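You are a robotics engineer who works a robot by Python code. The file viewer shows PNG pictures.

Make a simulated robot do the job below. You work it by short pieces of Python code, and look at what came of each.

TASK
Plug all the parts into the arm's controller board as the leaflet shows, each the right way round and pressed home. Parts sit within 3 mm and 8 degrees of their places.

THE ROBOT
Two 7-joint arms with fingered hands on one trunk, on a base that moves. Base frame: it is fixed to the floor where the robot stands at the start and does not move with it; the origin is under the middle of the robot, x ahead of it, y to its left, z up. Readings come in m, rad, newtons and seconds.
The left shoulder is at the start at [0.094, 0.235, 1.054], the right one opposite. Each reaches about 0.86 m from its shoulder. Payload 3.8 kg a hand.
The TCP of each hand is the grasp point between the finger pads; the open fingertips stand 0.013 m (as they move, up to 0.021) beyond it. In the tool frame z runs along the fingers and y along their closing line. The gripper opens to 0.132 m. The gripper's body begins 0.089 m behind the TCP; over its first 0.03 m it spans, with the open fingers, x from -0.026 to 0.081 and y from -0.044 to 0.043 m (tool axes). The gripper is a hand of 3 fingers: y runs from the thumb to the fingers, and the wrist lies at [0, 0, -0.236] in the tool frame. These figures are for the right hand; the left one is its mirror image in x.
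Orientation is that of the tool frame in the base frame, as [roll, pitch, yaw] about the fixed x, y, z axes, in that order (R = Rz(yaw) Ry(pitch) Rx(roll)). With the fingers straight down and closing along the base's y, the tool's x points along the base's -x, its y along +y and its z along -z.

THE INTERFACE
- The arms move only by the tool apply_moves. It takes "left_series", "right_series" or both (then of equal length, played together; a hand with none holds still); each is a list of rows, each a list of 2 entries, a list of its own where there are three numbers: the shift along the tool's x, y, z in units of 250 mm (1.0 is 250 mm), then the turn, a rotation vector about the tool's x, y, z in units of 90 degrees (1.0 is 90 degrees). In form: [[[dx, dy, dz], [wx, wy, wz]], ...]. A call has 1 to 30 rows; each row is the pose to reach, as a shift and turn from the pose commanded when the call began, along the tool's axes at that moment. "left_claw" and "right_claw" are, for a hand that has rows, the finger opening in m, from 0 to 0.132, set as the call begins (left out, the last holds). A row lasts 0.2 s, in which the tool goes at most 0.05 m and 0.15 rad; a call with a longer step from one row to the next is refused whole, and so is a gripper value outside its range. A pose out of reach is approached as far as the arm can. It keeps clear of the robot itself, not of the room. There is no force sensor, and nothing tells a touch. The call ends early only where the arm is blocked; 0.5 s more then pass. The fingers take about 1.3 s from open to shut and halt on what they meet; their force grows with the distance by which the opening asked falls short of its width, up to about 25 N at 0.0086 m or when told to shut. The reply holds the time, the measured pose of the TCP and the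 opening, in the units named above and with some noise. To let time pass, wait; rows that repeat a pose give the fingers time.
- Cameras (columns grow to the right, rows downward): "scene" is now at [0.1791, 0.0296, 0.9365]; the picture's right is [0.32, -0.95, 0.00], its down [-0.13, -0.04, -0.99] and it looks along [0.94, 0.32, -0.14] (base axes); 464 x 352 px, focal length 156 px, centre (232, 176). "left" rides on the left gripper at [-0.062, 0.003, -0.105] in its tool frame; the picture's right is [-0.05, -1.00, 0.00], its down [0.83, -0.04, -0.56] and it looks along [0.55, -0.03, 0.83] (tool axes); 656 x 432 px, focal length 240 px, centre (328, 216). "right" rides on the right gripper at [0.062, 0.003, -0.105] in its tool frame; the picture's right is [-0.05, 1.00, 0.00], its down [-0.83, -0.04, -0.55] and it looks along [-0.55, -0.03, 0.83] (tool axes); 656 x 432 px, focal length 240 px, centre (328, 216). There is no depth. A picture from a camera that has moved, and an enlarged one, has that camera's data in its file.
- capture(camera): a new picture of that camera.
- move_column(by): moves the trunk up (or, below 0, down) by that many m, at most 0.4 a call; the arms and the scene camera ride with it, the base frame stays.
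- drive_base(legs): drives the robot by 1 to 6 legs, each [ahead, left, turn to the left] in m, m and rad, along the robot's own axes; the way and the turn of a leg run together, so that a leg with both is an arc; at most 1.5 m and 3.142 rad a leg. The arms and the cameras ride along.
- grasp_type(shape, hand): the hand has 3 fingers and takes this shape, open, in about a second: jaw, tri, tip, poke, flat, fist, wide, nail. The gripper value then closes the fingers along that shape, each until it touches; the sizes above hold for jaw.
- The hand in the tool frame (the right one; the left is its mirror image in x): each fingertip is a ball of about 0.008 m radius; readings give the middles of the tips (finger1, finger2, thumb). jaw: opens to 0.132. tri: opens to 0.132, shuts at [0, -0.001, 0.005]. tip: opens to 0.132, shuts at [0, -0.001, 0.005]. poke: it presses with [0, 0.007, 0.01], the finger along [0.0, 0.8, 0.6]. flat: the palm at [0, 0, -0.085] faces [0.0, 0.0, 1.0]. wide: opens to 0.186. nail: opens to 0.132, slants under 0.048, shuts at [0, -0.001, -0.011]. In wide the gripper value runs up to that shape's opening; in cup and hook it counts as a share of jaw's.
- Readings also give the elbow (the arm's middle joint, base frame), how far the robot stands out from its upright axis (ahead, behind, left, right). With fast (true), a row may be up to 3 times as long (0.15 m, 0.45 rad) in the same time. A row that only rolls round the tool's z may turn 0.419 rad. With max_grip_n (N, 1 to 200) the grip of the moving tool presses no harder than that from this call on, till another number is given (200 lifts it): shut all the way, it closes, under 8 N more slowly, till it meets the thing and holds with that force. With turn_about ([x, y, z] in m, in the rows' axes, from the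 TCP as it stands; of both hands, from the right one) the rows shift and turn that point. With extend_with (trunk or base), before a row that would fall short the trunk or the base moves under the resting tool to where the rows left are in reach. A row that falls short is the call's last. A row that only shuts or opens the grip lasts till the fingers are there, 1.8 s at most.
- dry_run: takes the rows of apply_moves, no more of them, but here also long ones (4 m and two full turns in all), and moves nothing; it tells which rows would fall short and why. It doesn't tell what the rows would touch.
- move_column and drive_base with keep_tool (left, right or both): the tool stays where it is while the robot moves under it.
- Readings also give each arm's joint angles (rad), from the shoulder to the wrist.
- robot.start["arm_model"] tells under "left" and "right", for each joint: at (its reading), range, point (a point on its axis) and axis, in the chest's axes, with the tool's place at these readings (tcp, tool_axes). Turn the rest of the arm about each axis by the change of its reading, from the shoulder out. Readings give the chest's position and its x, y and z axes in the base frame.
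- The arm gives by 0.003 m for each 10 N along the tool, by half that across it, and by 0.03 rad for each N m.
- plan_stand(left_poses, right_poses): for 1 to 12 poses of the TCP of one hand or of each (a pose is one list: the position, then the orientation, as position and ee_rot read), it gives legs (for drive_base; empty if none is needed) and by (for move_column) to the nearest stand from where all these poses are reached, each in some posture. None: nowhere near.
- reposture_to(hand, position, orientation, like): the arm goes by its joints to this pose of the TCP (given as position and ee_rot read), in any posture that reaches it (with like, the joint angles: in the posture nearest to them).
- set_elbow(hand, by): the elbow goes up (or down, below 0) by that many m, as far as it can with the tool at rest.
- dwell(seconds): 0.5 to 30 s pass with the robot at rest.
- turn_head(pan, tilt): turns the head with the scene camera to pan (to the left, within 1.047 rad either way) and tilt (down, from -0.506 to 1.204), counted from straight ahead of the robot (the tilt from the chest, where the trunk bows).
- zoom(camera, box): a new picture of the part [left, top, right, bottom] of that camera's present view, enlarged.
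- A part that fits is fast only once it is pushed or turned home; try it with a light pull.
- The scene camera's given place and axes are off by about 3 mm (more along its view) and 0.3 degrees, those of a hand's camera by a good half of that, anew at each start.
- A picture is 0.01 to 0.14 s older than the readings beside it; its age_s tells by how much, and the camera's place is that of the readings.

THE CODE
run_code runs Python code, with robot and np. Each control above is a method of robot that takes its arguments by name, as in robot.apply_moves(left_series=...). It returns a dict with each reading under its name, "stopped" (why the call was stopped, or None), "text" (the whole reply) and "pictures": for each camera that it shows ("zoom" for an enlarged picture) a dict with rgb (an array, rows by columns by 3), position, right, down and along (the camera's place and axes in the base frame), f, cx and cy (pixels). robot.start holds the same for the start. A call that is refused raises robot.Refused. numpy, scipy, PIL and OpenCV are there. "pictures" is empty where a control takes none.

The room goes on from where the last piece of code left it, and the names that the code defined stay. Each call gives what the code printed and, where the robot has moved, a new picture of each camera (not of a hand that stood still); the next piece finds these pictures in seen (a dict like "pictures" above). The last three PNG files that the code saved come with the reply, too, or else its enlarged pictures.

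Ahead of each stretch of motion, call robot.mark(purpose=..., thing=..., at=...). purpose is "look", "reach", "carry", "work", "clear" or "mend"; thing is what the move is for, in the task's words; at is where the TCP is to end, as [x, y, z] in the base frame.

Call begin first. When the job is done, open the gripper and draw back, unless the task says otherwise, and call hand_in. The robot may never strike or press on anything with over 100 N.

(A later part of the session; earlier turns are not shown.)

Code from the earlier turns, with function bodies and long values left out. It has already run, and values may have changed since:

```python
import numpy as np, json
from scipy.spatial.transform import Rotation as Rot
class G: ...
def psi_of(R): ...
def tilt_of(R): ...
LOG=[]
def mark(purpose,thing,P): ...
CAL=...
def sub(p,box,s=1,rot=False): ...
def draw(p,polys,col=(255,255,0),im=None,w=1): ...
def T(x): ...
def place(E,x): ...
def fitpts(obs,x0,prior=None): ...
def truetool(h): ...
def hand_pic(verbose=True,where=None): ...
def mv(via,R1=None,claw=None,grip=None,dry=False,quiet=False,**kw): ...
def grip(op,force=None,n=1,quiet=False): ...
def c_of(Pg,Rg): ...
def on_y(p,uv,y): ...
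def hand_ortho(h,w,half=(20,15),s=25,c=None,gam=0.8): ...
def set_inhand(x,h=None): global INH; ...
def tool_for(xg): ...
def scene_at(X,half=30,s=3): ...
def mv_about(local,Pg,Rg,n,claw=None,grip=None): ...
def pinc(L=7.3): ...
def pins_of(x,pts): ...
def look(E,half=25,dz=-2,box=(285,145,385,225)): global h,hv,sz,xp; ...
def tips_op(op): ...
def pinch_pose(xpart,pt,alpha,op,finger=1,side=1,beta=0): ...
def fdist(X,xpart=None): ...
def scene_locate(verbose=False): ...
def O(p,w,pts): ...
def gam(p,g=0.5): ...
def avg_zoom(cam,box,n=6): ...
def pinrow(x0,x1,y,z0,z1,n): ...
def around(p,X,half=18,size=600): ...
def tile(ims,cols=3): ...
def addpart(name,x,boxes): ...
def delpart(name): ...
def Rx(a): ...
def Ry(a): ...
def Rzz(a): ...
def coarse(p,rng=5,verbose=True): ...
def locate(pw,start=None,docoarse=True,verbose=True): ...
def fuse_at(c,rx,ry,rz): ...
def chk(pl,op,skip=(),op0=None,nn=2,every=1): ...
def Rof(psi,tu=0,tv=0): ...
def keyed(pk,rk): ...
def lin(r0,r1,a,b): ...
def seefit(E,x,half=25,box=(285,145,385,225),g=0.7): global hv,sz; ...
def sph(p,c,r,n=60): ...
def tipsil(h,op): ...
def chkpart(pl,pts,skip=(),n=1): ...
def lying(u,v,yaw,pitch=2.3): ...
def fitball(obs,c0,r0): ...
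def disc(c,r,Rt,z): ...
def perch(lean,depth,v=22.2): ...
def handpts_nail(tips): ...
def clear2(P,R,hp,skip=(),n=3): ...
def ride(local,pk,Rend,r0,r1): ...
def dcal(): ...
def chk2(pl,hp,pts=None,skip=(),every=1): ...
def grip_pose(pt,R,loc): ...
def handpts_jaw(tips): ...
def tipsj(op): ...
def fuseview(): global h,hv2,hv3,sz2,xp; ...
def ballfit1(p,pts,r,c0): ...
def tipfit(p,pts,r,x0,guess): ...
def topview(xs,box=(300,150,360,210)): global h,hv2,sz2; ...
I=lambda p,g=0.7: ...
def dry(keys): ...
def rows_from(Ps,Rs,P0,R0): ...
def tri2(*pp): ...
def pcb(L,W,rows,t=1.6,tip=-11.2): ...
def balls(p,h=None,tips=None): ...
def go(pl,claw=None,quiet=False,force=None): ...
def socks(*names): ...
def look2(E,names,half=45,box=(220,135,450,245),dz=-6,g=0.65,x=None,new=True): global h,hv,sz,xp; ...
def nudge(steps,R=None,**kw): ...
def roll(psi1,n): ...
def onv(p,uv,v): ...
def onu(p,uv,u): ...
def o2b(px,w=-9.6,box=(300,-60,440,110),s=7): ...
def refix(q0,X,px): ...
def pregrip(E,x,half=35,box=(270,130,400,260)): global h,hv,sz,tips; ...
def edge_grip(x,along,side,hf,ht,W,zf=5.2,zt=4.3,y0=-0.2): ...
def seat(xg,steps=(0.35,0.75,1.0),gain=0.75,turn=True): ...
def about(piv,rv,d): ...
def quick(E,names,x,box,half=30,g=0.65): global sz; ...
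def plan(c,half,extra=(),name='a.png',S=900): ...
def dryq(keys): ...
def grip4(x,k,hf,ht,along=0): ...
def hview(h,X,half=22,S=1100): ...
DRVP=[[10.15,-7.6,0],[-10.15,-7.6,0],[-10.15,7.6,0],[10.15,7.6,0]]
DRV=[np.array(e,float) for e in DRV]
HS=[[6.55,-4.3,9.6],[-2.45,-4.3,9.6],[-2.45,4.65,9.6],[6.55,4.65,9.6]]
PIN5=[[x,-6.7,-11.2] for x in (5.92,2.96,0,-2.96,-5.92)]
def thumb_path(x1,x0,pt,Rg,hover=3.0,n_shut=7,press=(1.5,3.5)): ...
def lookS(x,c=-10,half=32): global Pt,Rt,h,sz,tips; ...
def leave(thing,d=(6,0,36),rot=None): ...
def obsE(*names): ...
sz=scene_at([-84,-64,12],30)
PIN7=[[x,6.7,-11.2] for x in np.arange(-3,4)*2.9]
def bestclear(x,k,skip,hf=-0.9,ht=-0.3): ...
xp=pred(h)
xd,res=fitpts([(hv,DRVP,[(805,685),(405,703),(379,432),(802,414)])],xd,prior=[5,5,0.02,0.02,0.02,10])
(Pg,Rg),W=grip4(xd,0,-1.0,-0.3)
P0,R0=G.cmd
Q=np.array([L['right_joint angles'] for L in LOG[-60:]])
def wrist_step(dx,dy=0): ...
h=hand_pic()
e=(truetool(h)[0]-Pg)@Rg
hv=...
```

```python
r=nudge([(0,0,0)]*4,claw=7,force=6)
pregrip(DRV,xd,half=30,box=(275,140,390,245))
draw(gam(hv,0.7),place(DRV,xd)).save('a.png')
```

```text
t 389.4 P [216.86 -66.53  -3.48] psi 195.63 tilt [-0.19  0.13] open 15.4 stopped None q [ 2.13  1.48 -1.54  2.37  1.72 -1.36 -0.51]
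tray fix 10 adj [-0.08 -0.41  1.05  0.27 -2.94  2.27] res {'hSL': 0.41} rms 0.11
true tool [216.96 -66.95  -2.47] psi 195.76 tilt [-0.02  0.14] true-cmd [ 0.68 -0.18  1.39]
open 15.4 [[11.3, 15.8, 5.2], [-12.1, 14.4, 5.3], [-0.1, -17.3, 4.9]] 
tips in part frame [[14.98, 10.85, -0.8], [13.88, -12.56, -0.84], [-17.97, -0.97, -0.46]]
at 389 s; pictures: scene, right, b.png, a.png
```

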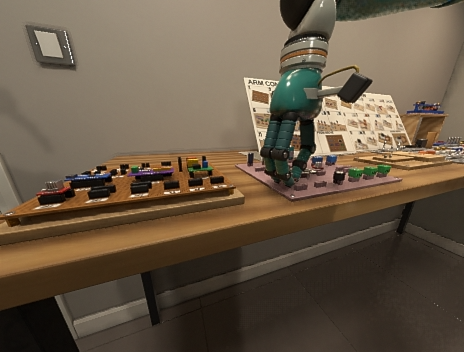

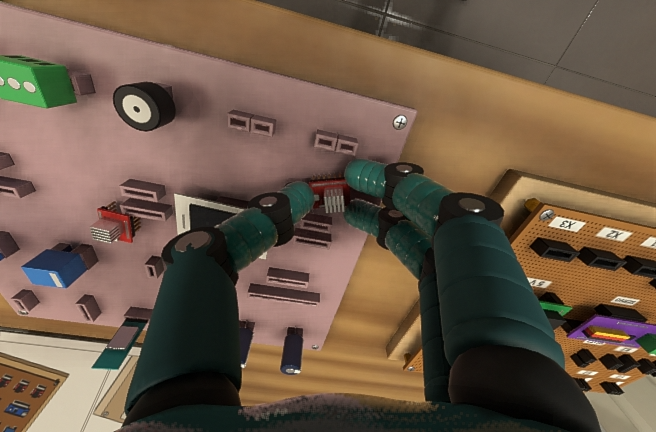

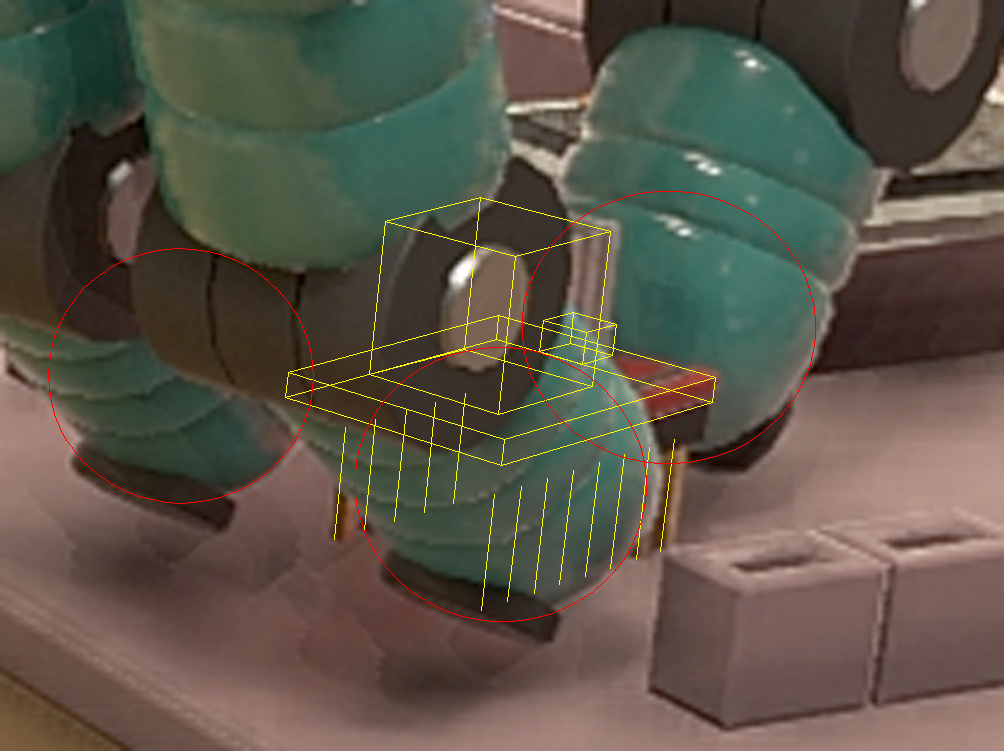

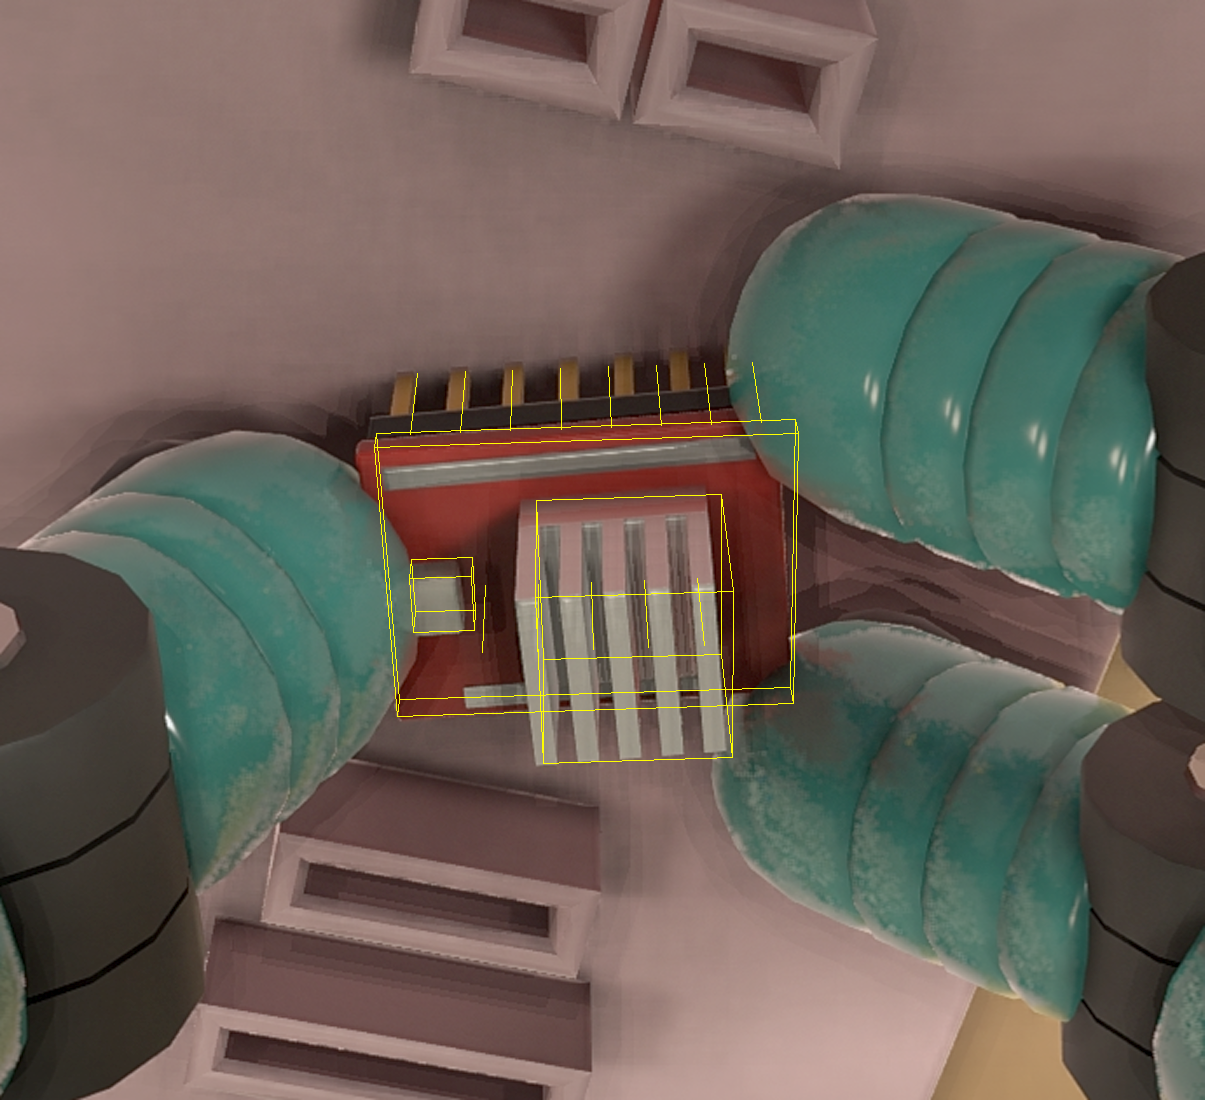

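```python
mark('carry','red driver',[-44,-64,24])
r=nudge([(0,0,1.5),(0,0,5),(0,0,10),(-0.5,0,15)])
xl=xd+[0,0,15,0,0,2]
pregrip(DRV,xl,half=30,box=(275,140,390,245))
draw(gam(hv,0.7),place(DRV,xl)).save('a.png');draw(gam(sz,0.7),place(DRV,xl)).save('b.png')
```

```text
t 390.7 P [215.54 -67.06  11.72] psi 195.63 tilt [-0.19  0.13] open 15.5 stopped None q [ 2.15  1.48 -1.51  2.36  1.76 -1.39 -0.52]
tray fix 10 adj [ 0.38  0.07  0.47  0.66 -2.8   2.29] res {'hSL': 0.31} rms 0.09
true tool [216.08 -66.96  12.18] psi 195.76 tilt [-0.03  0.16] true-cmd [ 0.29 -0.19  1.04]
open 15.5 [[11.3, 15.8, 5.2], [-12.1, 14.4, 5.3], [-0.1, -17.3, 4.9]] 
tips in part frame [[16.21, 10.07, -1.16], [14.29, -13.29, -1.19], [-17.14, -0.59, -0.81]]
at 391 s; pictures: scene, right, a.png, b.png
```

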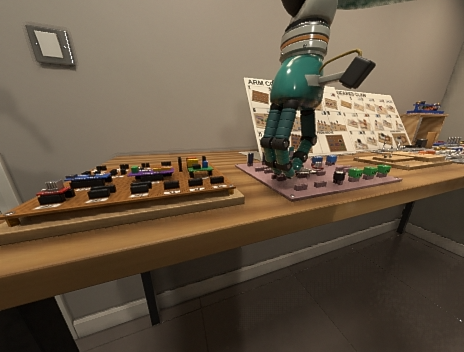

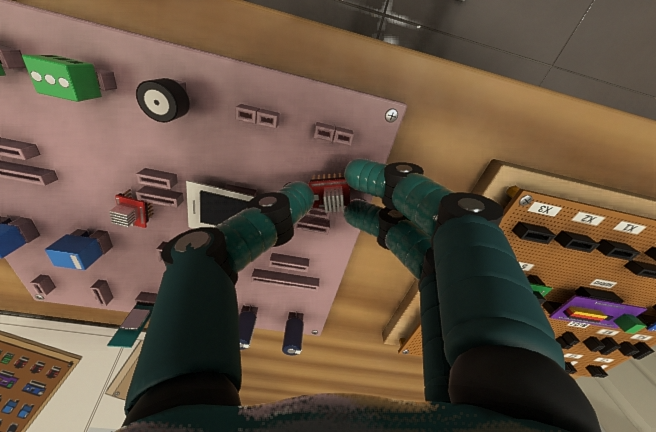

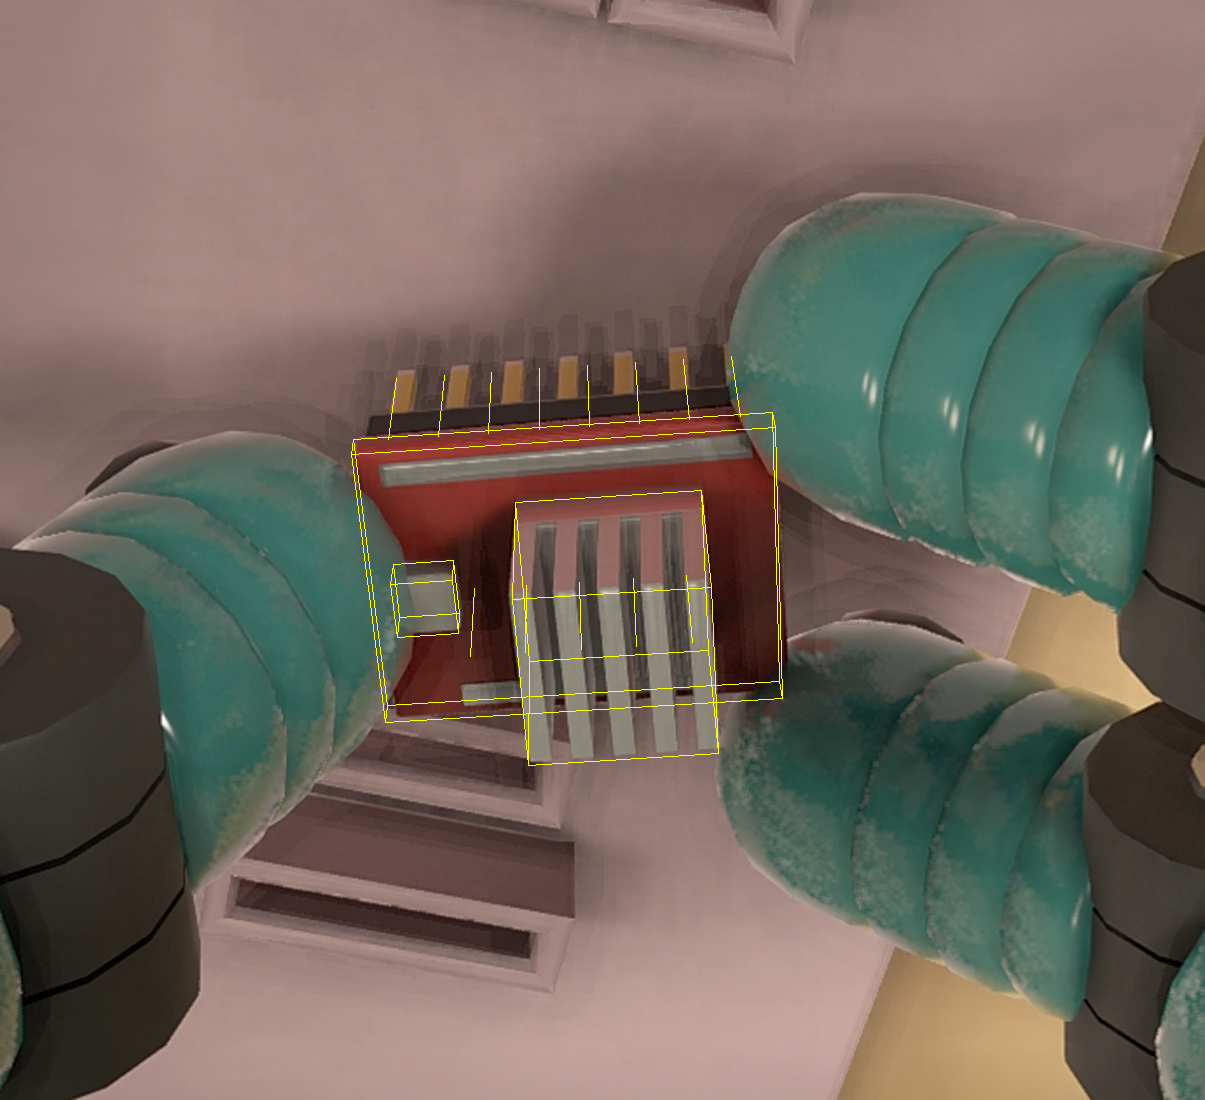

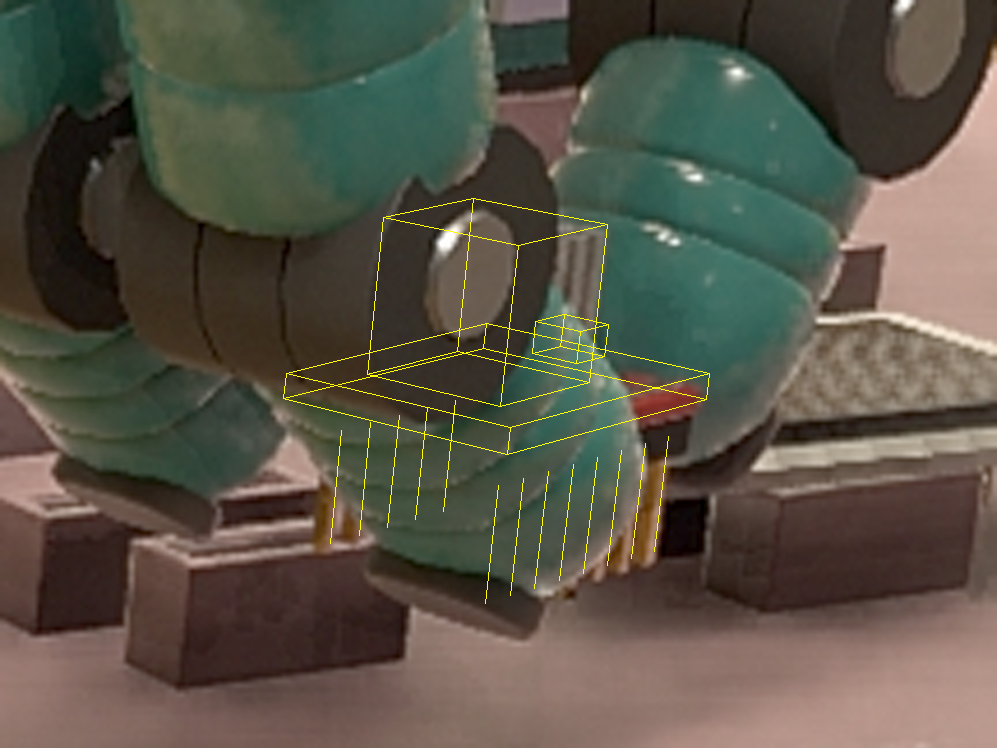

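```python
xl2,res=fitpts([(hv,HS+PIN7[:6]+[DRVP[2],DRVP[1]],[(718,750),(530,763),(512,599),(711,583),(406,371),(460,366),(515,362),(569,357),(624,352),(678,348),(357,456),(398,715)])],[216,-67.5,7.8,0,0,198],prior=[9,9,0.3,9,9,9]);print(xl2.round(2),np.round(res,2))
set_inhand(xl2);delpart('drv0')
Pg,Rg=tool_for([-44+0.03,-63.95,24.5,0,0,0]);ps=psi_of(Rg);ps=ps-360 if ps>180 else ps;print(Pg,ps,tilt_of(Rg))
print(clear2(Pg-[0,0,5.5],Rg,handpts_jaw(tipsj(15)),n=3),clear2(Pg-[0,0,5.5],Rg,handpts_jaw(tipsj(25)),n=3))
offB=np.array([0.3,-0.6,2.7]);Ph=Pg-offB;P0=G.cmd[0];a0=(psi_of(G.cmd[1]),*tilt_of(G.cmd[1]))
pl=keyed([(2,P0+[-2,0,13]),(6,P0+[-30,0,40]),(13,(85,-66,60)),(21,(-28,-64,56)),(25,Ph+[0.5,0,14]),(28,Ph)],[(1,*a0)]+lin(1,26,a0,(ps,*tilt_of(Rg))))
chk2(pl,handpts_jaw(tipsj(15)),pts=[[x,y,-11.2] for x in(-9,9) for y in (-6.35,6.35)],every=3);print(robot.dry_run(right_series=rows_from(*pl))['text'][:100])
```

```text
[216.25 -67.66   7.57   0.99  -1.48 198.36] [ 0.12 -0.07  0.07 -0.1  -0.01 -0.   -0.08  0.09 -0.13 -0.06 -0.06 -0.03 -0.03 -0.04  0.06 -0.    0.1   0.03  0.21  0.02 -0.13  0.   -0.12  0.2   0.   -0.
 -0.11  0.02 -0.02  0.01]
in hand [0.73 0.03 4.61]
[-43.9109 -64.5888  29.1197] -2.6212127236536276 [-1.5026 -1.1558]
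[(2.9, 'sM1a', 'f1'), (4.5, 'M1.1', 'thd'), (4.6, 'sM1b', 'f2')] [(1.2, 'M1.1', 'thd'), (1.9, 'M1.0', 'thn'), (3.4, 'sM0a', 'thn')]
rows 28 max step 16.9 mm 0.144 rad
0 [215.5 -67.   17. ] [(14.7, 'redholder', 'f1n'), (17.3, 'disp.0', 'thn')] (16.3, 'hD0b')
3 [203.8 -67.   40.8] [(40.7, 'redholder', 'thn'), (41.1, 'hD0b', 'thn')] (37.5, 'hD0b')
6 [175.5 -66.9  54.3] [(54.0, 'redholder', 'thn'), (56.5, 'board', 'f1n')] (56.2, 'tray')
9 [132.2 -66.6  59.2] [(37.9, 'sX2', 'f1n'), (43.7, 'buck.0', 'f1n')] (40.3, 'sX2')
12 [ 85.3 -66.2  61. ] [(33.0, 'buck.2', 'f2n'), (34.1, 'buck.1', 'f1n')] (36.4, 'sX2')
15 [ 36.9 -65.4  60.5] [(34.8, 'buck.1', 'f2n'), (36.5, 'pur.2', 'f1n')] (36.0, 'sX0')
18 [ -8.9 -64.5  58.8] [(29.2, 'pur.1', 'f1n'), (33.9, 'pur.0', 'f1n')] (34.3, 'sM2a')
21 [-33.4 -64.2  54.9] [(27.0, 'pur.1', 'f1n'), (30.6, 'pur.0', 'f1n')] (30.5, 'sM1b')
24 [-43.4 -64.2  41.5] [(14.1, 'M1.1', 'thn'), (18.3, 'sM1a', 'f1n')] (17.1, 'sM1a')
27 [-43.9 -64.2  27.5] [(5.8, 'sM1a', 'f1n'), (6.9, 'M1.1', 'thd')] (3.1, 'sM1a')
every row is in reach
right fingertips at the last pose, as now bent (base frame): [[0.628, 0.462, 0
at 391 s; pictures: scene
```

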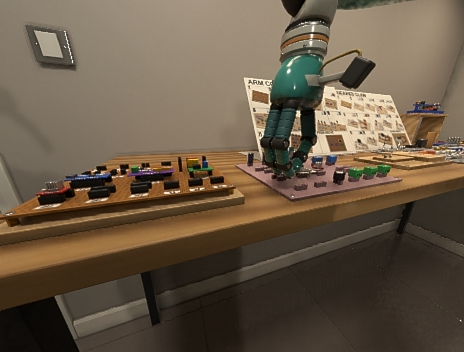

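```python
Pg,Rg=tool_for([-4+0.03,-63.95,24.8,0,0,0]);Ph=Pg-offB
mark('carry','red driver',Pg-[0,0,5])
pl=keyed([(2,P0+[-2,0,13]),(6,P0+[-28,0,40]),(13,(100,-66,58)),(21,(8,-64,54)),(25,Ph+[0.5,0,14]),(28,Ph)],[(1,*a0)]+lin(1,26,a0,(ps,*tilt_of(Rg))))
chk2(pl,handpts_jaw(tipsj(15)),pts=[[x,y,-11.2] for x in(-9,9) for y in (-6.35,6.35)],every=5);tx=robot.dry_run(right_series=rows_from(*pl))['text'][:100];print(tx)
if tx.startswith('every'):
    r=go(pl)
    look2(DRV,('sM2a','sM2b'),25,(275,140,390,245))
```

```text
rows 28 max step 14.0 mm 0.144 rad
0 [215.5 -67.   17. ] [(14.7, 'redholder', 'f1n'), (17.3, 'disp.0', 'thn')] (16.3, 'hD0b')
5 [188.1 -67.   52.2] [(49.7, 'redholder', 'thn'), (53.9, 'hD0b', 'thn')] (50.5, 'redholder')
10 [126.5 -66.5  58.4] [(36.6, 'sX2', 'f1n'), (40.4, 'buck.0', 'f1n')] (37.4, 'sX2')
15 [ 60.2 -65.4  58.4] [(30.5, 'buck.1', 'f1n'), (33.4, 'buck.2', 'f2n')] (34.0, 'sX1')
20 [  8.3 -64.2  55. ] [(30.2, 'pur.2', 'f1n'), (30.4, 'pur.0', 'f1n')] (30.6, 'sM2b')
25 [ -3.7 -64.2  36.4] [(13.5, 'sM2a', 'f1n'), (14.9, 'sM2b', 'f2n')] (12.1, 'sM2a')
27 [ -3.9 -64.2  27.8] [(6.0, 'sM2a', 'f1n'), (8.0, 'sM2b', 'f2')] (3.4, 'sM2a')
every row is in reach
right fingertips at the last pose, as now bent (base frame): [[0.621, 0.423, 0
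t 396.5 P [ -4.92 -64.2   29.32] psi 357.39 tilt [-1.76 -1.3 ] open 15.3 stopped None q [ 2.83  0.65 -2.1   1.99  2.28 -0.86  3.02]
board fix nh 1698 dpos [ 0.15 -1.18  0.35] drot [0.4 0.9 2.1]
true tool [ -4.72 -65.36  29.65] psi 357.51 tilt [-1.8  -1.28] true-cmd [-0.51 -1.37  2.93]
tips [[11.6, 14.7, 4.2], [-12.1, 14.4, 5.3], [-0.1, -17.3, 4.9]] open 15.3
pred [ -4.81 -64.73  25.03  -0.12   0.3    0.14]
at 397 s; pictures: scene, right, a.png, b.png
```

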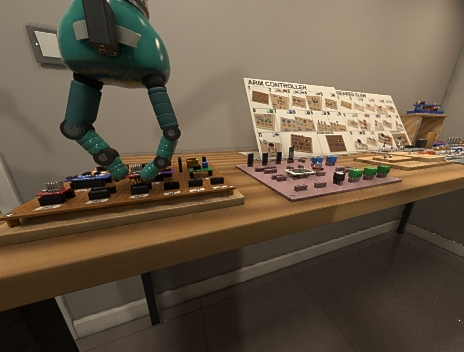

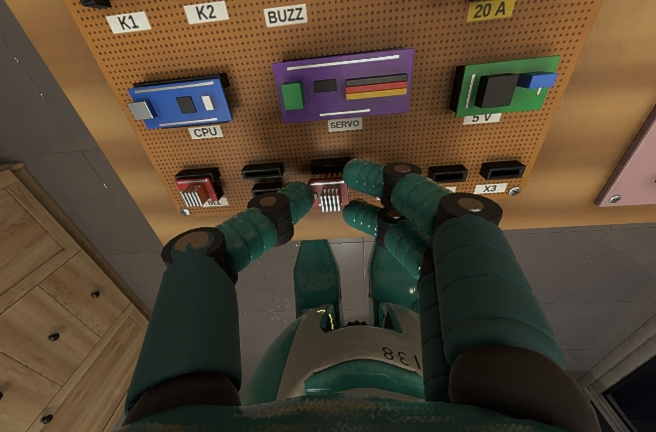

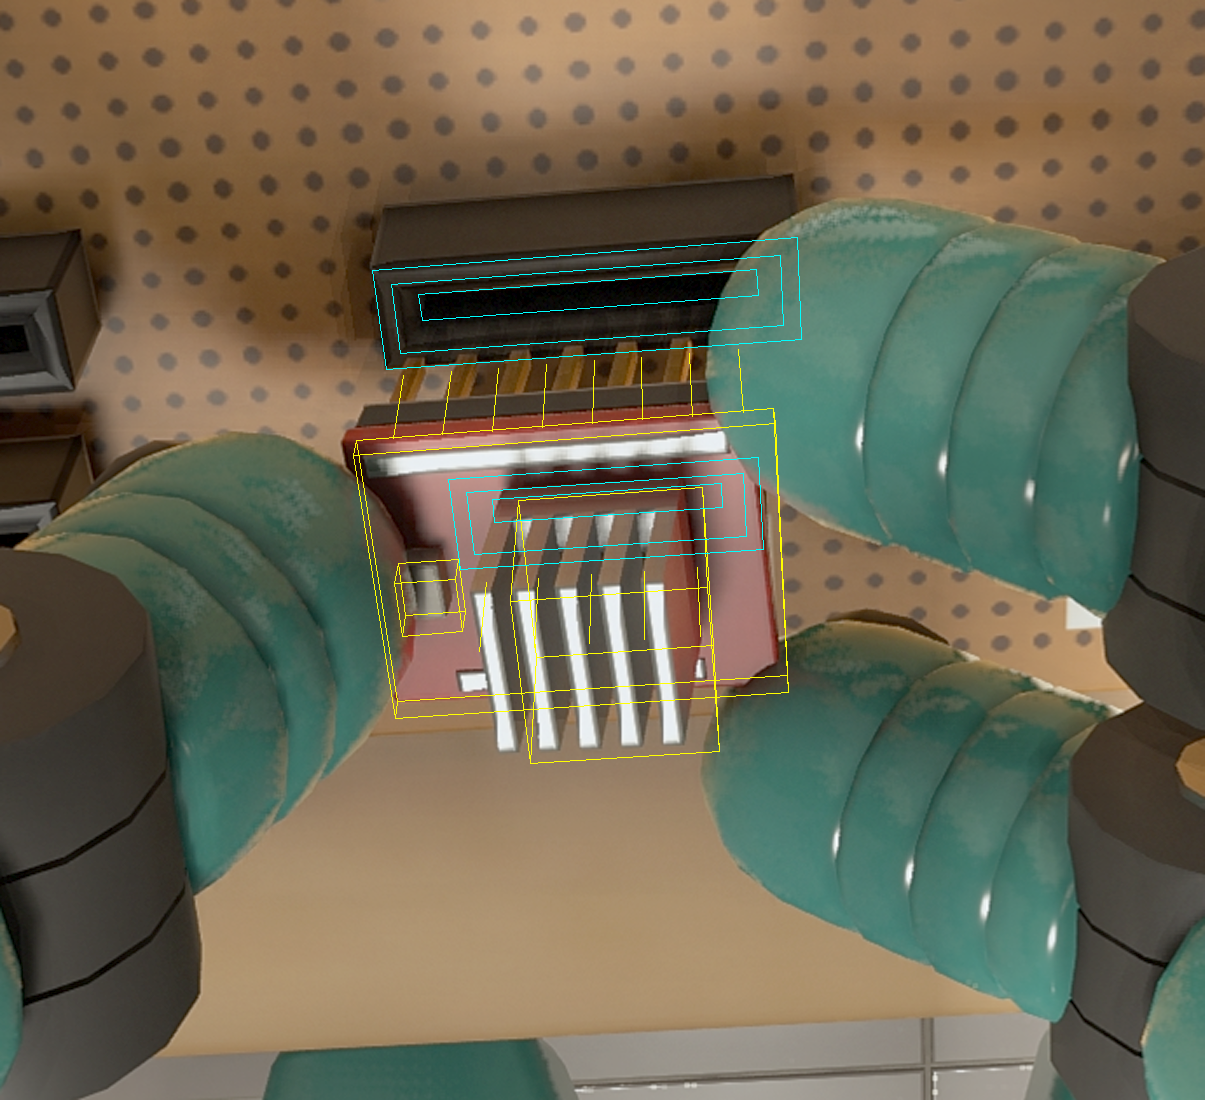

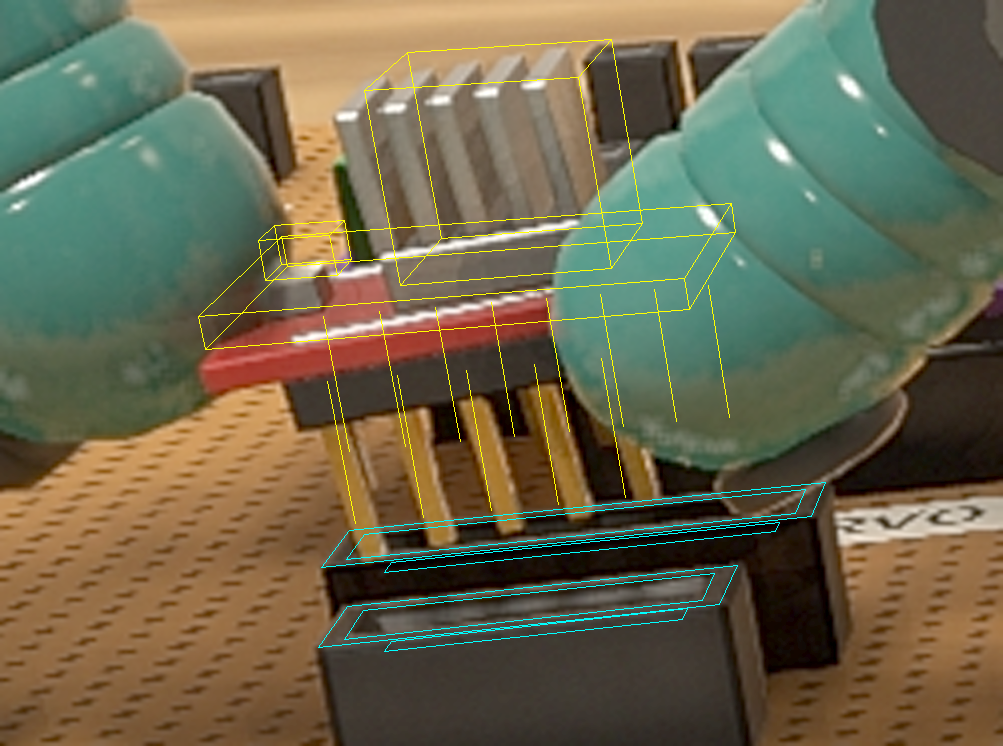

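```python
xh,res=fitpts([(hv,HS+PIN7[:6]+[DRVP[2]],[(684,741),(498,750),(473,595),(663,584),(416,355),(469,352),(522,349),(574,346),(629,343),(683,340),(343,443)]),
 (sz,[HS[1],HS[0],HS[3],DRVP[1]]+PIN5[::-1][:4],[(334,114),(545,82),(570,47),(200,365),(372,556),(443,543),(512,531),(579,518)])],xp);print(xh.round(2),np.round(res,2))
set_inhand(xh);Pt,Rt=truetool(h);t,R=T(xh);tips=np.array(G.r['right_fingertips'])*1000;print(((tips@Rt.T+Pt-t)@R).round(2))
draw(gam(sz,0.65),place(DRV,xh)).save('b.png')
P1,R1=tool_for([-3.97,-63.95,19.3,0,0,0]);print(P1,psi_of(R1),tilt_of(R1),clear2(P1,R1,handpts_jaw(tips),n=3),clear2(P1,R1,handpts_jaw(tipsj(24)),n=3))
Pc,Rc=c_of(P1,R1);print(robot.dry_run(right_series=rows_from(np.array([Pc]),[Rc],*G.cmd))['text'][:160])
```

```text
[ -5.53 -64.68  24.08   0.37  -5.96   2.  ] [ 0.06  0.15  0.07  0.   -0.04 -0.2   0.13 -0.08 -0.18  0.06 -0.14  0.05 -0.07  0.03  0.07  0.02  0.08  0.    0.16 -0.02 -0.12  0.02 -0.06  0.35 -0.05  0.17
  0.09 -0.03 -0.2  -0.11  0.19 -0.01  0.05 -0.05 -0.02 -0.14 -0.01 -0.16]
in hand [ 0.78 -0.67  5.57]
[[ 16.17   9.6   -1.1 ]
 [ 13.96 -14.02  -1.25]
 [-16.41   0.45   2.91]]
[ -2.6128 -64.6284  24.7574] 355.42669639851925 [-7.7791 -1.582 ] [(3.2, 'sM2a', 'f1'), (4.2, 'sM2b', 'f2'), (7.6, 'sX0', 'f2n')] [(3.7, 'sX0', 'f2n'), (5.2, 'sM2a', 'f1'), (6.9, 'sM1a', 'thn')]
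every row is in reach
right fingertips at the last pose, as now bent (base frame): [[0.621, 0.422, 0.861], [0.598, 0.428, 0.862], [0.617, 0.454, 0.867]]
at 397 s; pictures: scene, b.png
```

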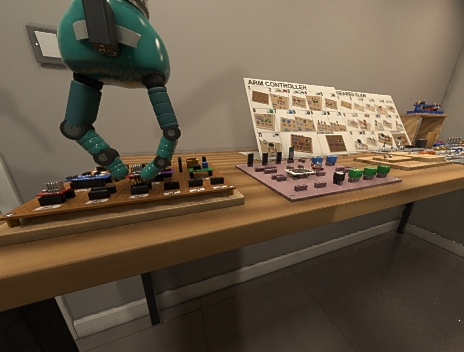

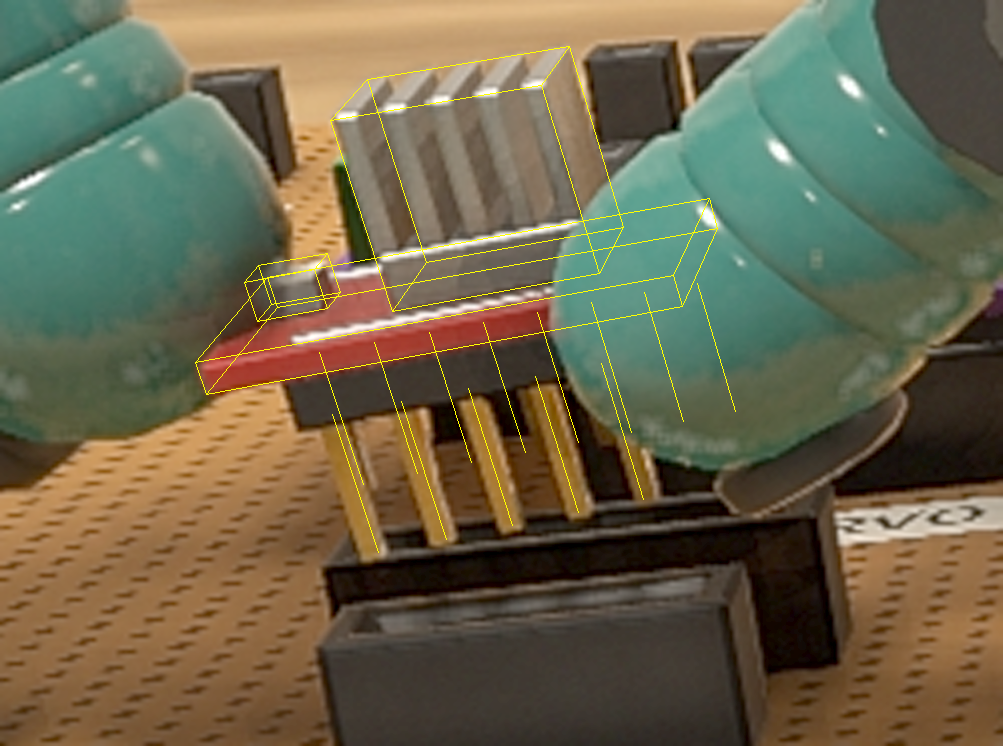

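```python
P1,R1=tool_for([-3.97,-63.95,21.2,0,0.7,0]);Pc,Rc=c_of(P1,R1);d=Pc-G.cmd[0];print(d)
r=nudge([d*[0.6,0.6,0.3],d*[1,1,0.7],d],R=Rc)
look2(DRV,('sM2a','sM2b'),25,(275,140,390,245))
```

```text
[ 2.1779  0.7346 -3.0066]
t 397.3 P [ -1.63 -63.83  25.82] psi 355.03 tilt [-8.53 -1.64] open 15.3 stopped None q [ 2.83  0.73 -2.14  2.06  2.27 -0.74  3.01]
board fix nh 1638 dpos [-0.51 -0.3   1.35] drot [ 0.4 -0.2  1.8]
true tool [ -2.01 -64.13  27.13] psi 355.13 tilt [-8.52 -1.63] true-cmd [ 0.03 -0.88  3.42]
tips [[11.6, 14.7, 4.2], [-11.6, 13.5, 4.8], [-0.1, -17.3, 4.9]] open 15.3
pred [ -3.43 -63.45  21.69  -0.09   0.74  -0.28]
at 397 s; pictures: scene, right, a.png, b.png
```

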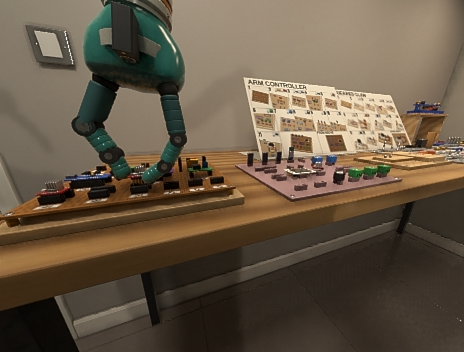

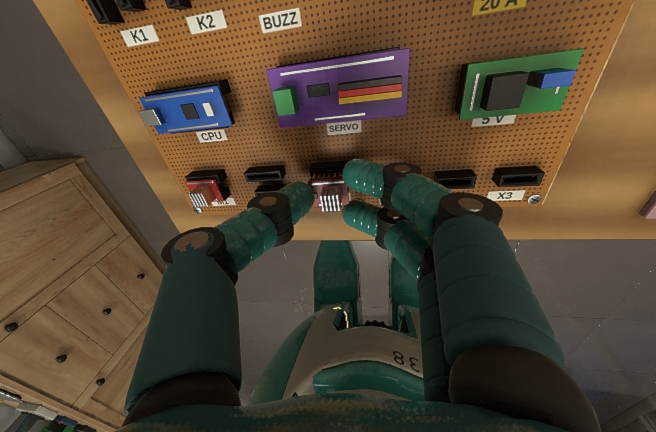

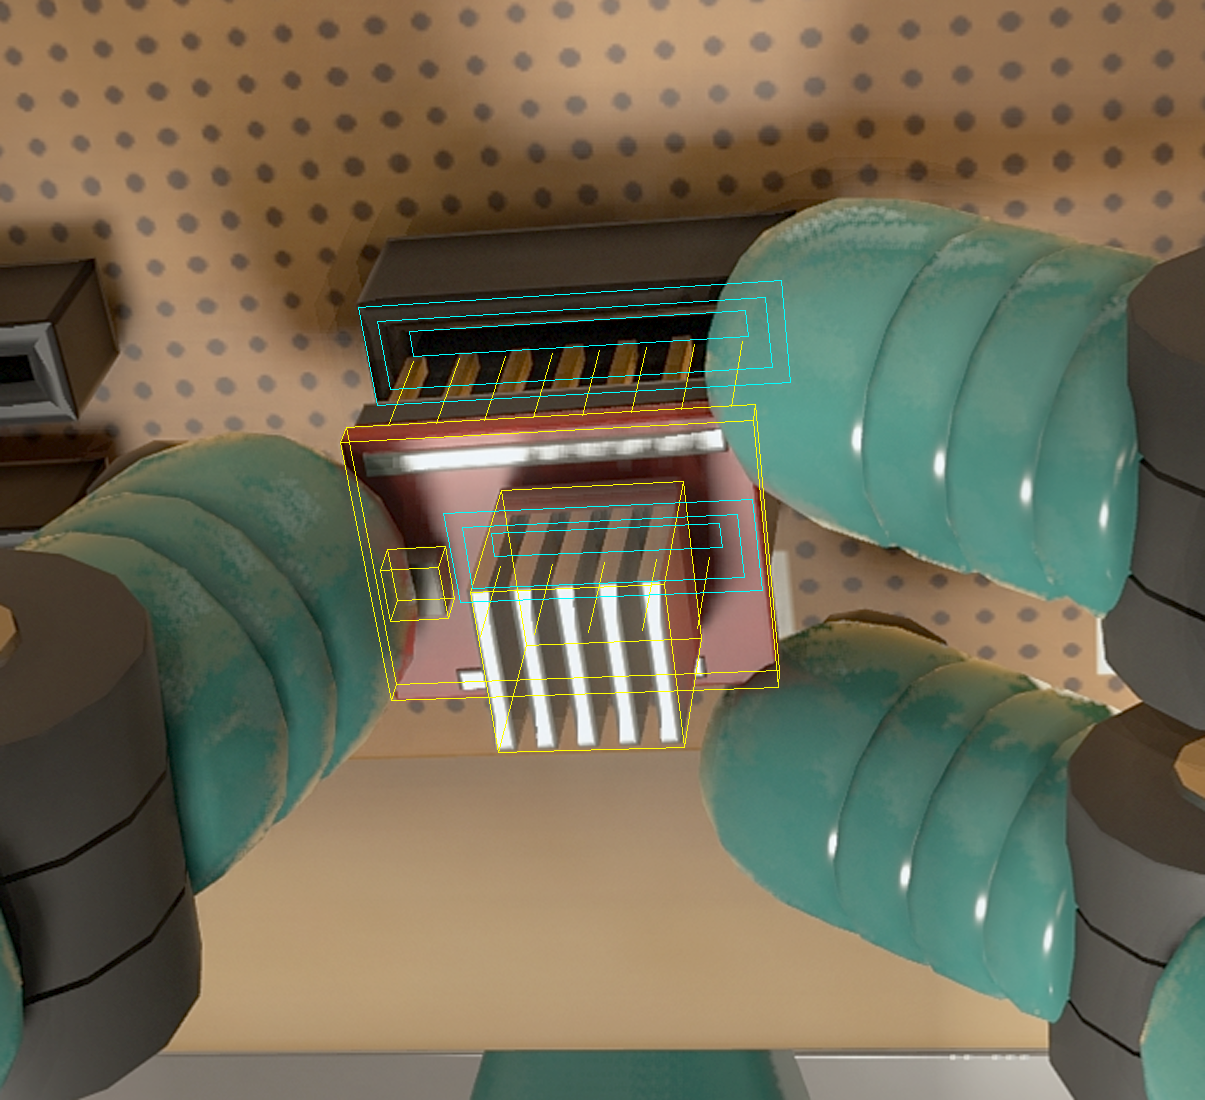

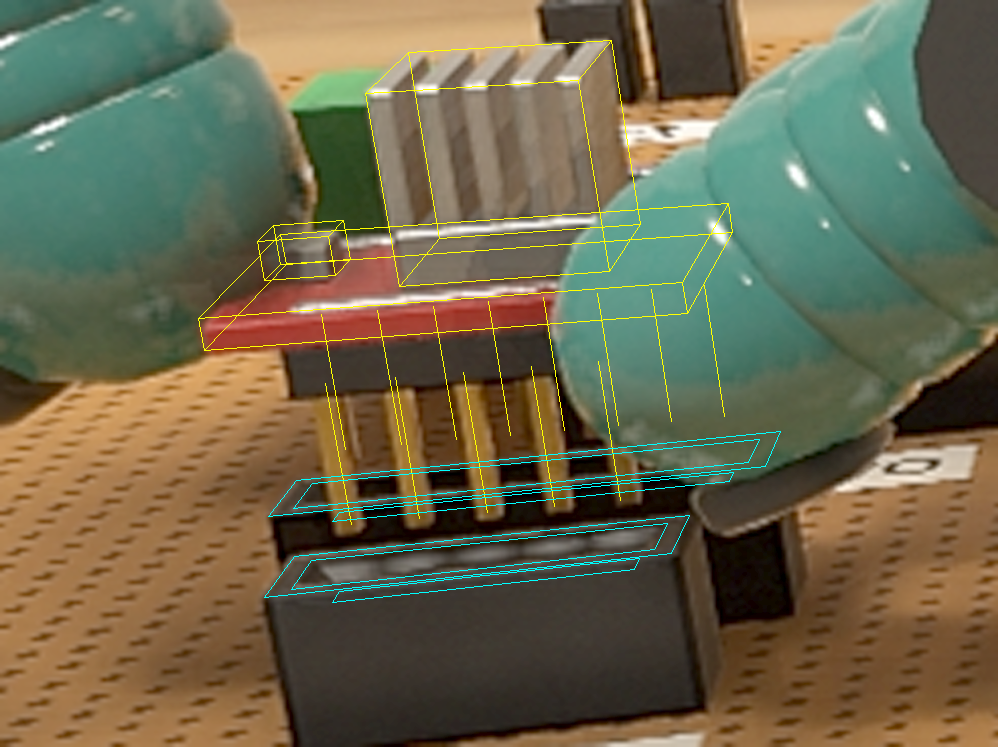

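```python
r=nudge([(-0.35,-0.45,-1.3),(-0.35,-0.45,-2.6)])
look2(DRV,('sM2a','sM2b'),25,(275,140,390,245))
```

```text
t 398.2 P [ -2.47 -63.07  24.52] psi 355.03 tilt [-8.53 -1.64] open 14.8 stopped None q [ 2.83  0.73 -2.14  2.06  2.26 -0.73  3.02]
board fix nh 1613 dpos [-0.09 -1.36  0.07] drot [ 0.8 -0.6  1.1]
true tool [ -2.43 -64.37  24.52] psi 355.10 tilt [-8.49 -1.6 ] true-cmd [-0.05 -0.67  3.41]
tips [[11.1, 14.9, 5.8], [-11.6, 13.5, 4.8], [-0.1, -17.3, 4.9]] open 14.8
pred [ -3.85 -63.69  19.08  -0.07   0.71  -0.31]
at 398 s; pictures: scene, a.png, b.png
```

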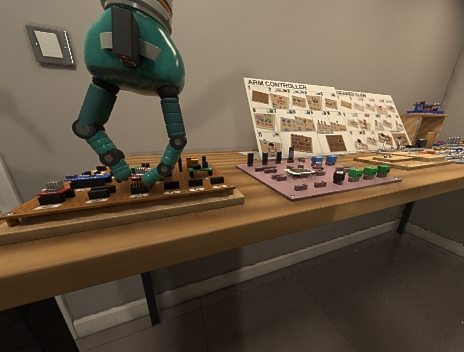

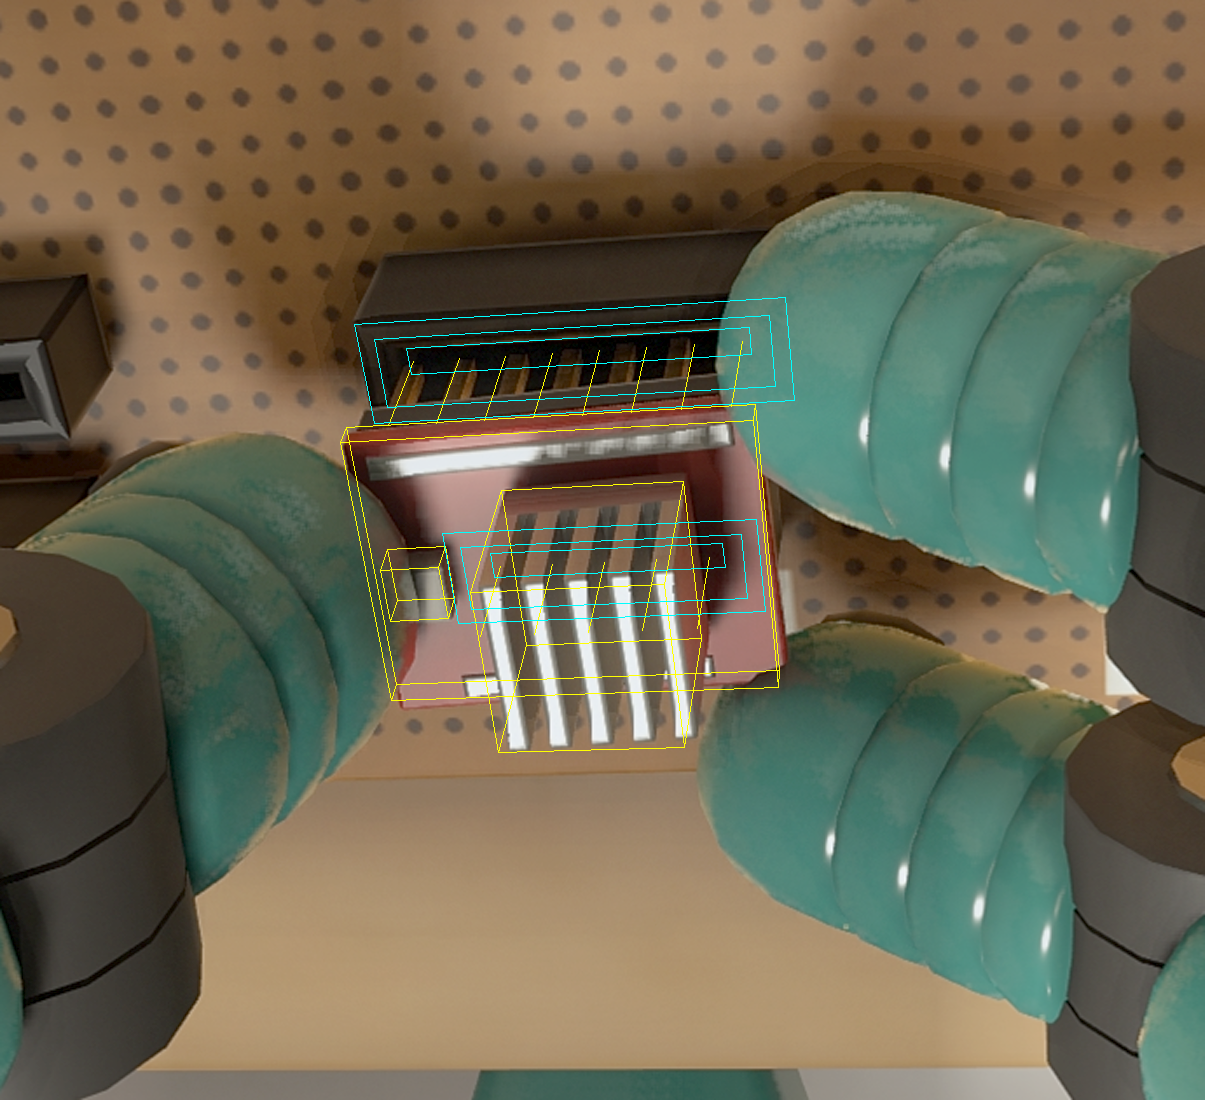

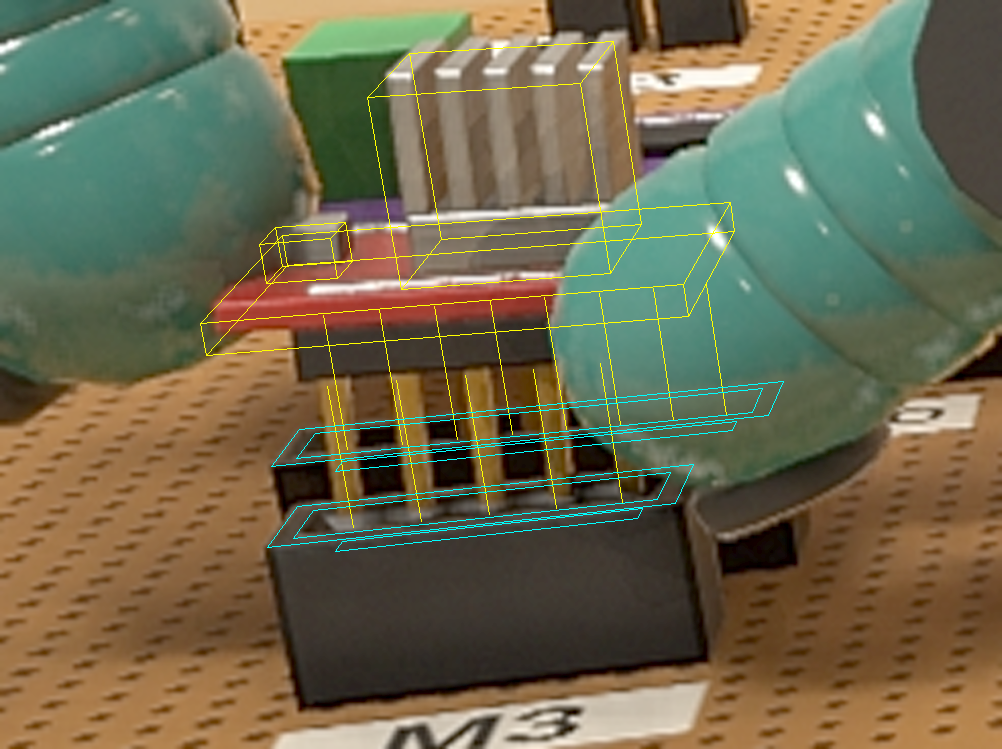

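```python
mark('work','red driver',[-4,-52,35])
P0,R0=G.cmd;R1=Rof(1,0,0);rv=Rot.from_matrix(R0.T@R1).as_rotvec()
F=[(0,0),(0.5,0),(7,0),(16,0.3),(22,0.75),(24,1)]
pl=(np.array([P0+[0,3*b,z] for z,b in F]),[R0@Rot.from_rotvec(rv*b).as_matrix() for z,b in F],P0,R0)
r=go(pl,claw=25,force=200)
look2(DRV,('sM2a','sM2b'),25,(275,125,390,230),x=[-3.97,-63.95,19.7,0,0,0])
```

```text
t 400.4 P [ -2.2  -60.58  47.52] psi 1.04 tilt [-0.43 -0.29] open 25.0 stopped None q [ 2.87  0.66 -2.09  1.97  2.3  -0.92  2.94]
board fix nh 1927 dpos [-0.58 -1.01  0.25] drot [-0.2  1.1 -1.4]
true tool [ -2.97 -61.61  47.78] psi 0.96 tilt [-0.49 -0.31] true-cmd [-0.58 -0.91  2.67]
tips [[12.4, 21.4, 6.7], [-12.4, 20.9, 5.5], [0.1, -21.5, 4.0]] open 25.0
pred [ -3.97 -63.95  19.7    0.     0.     0.  ]
at 400 s; pictures: scene, right, a.png, b.png
```

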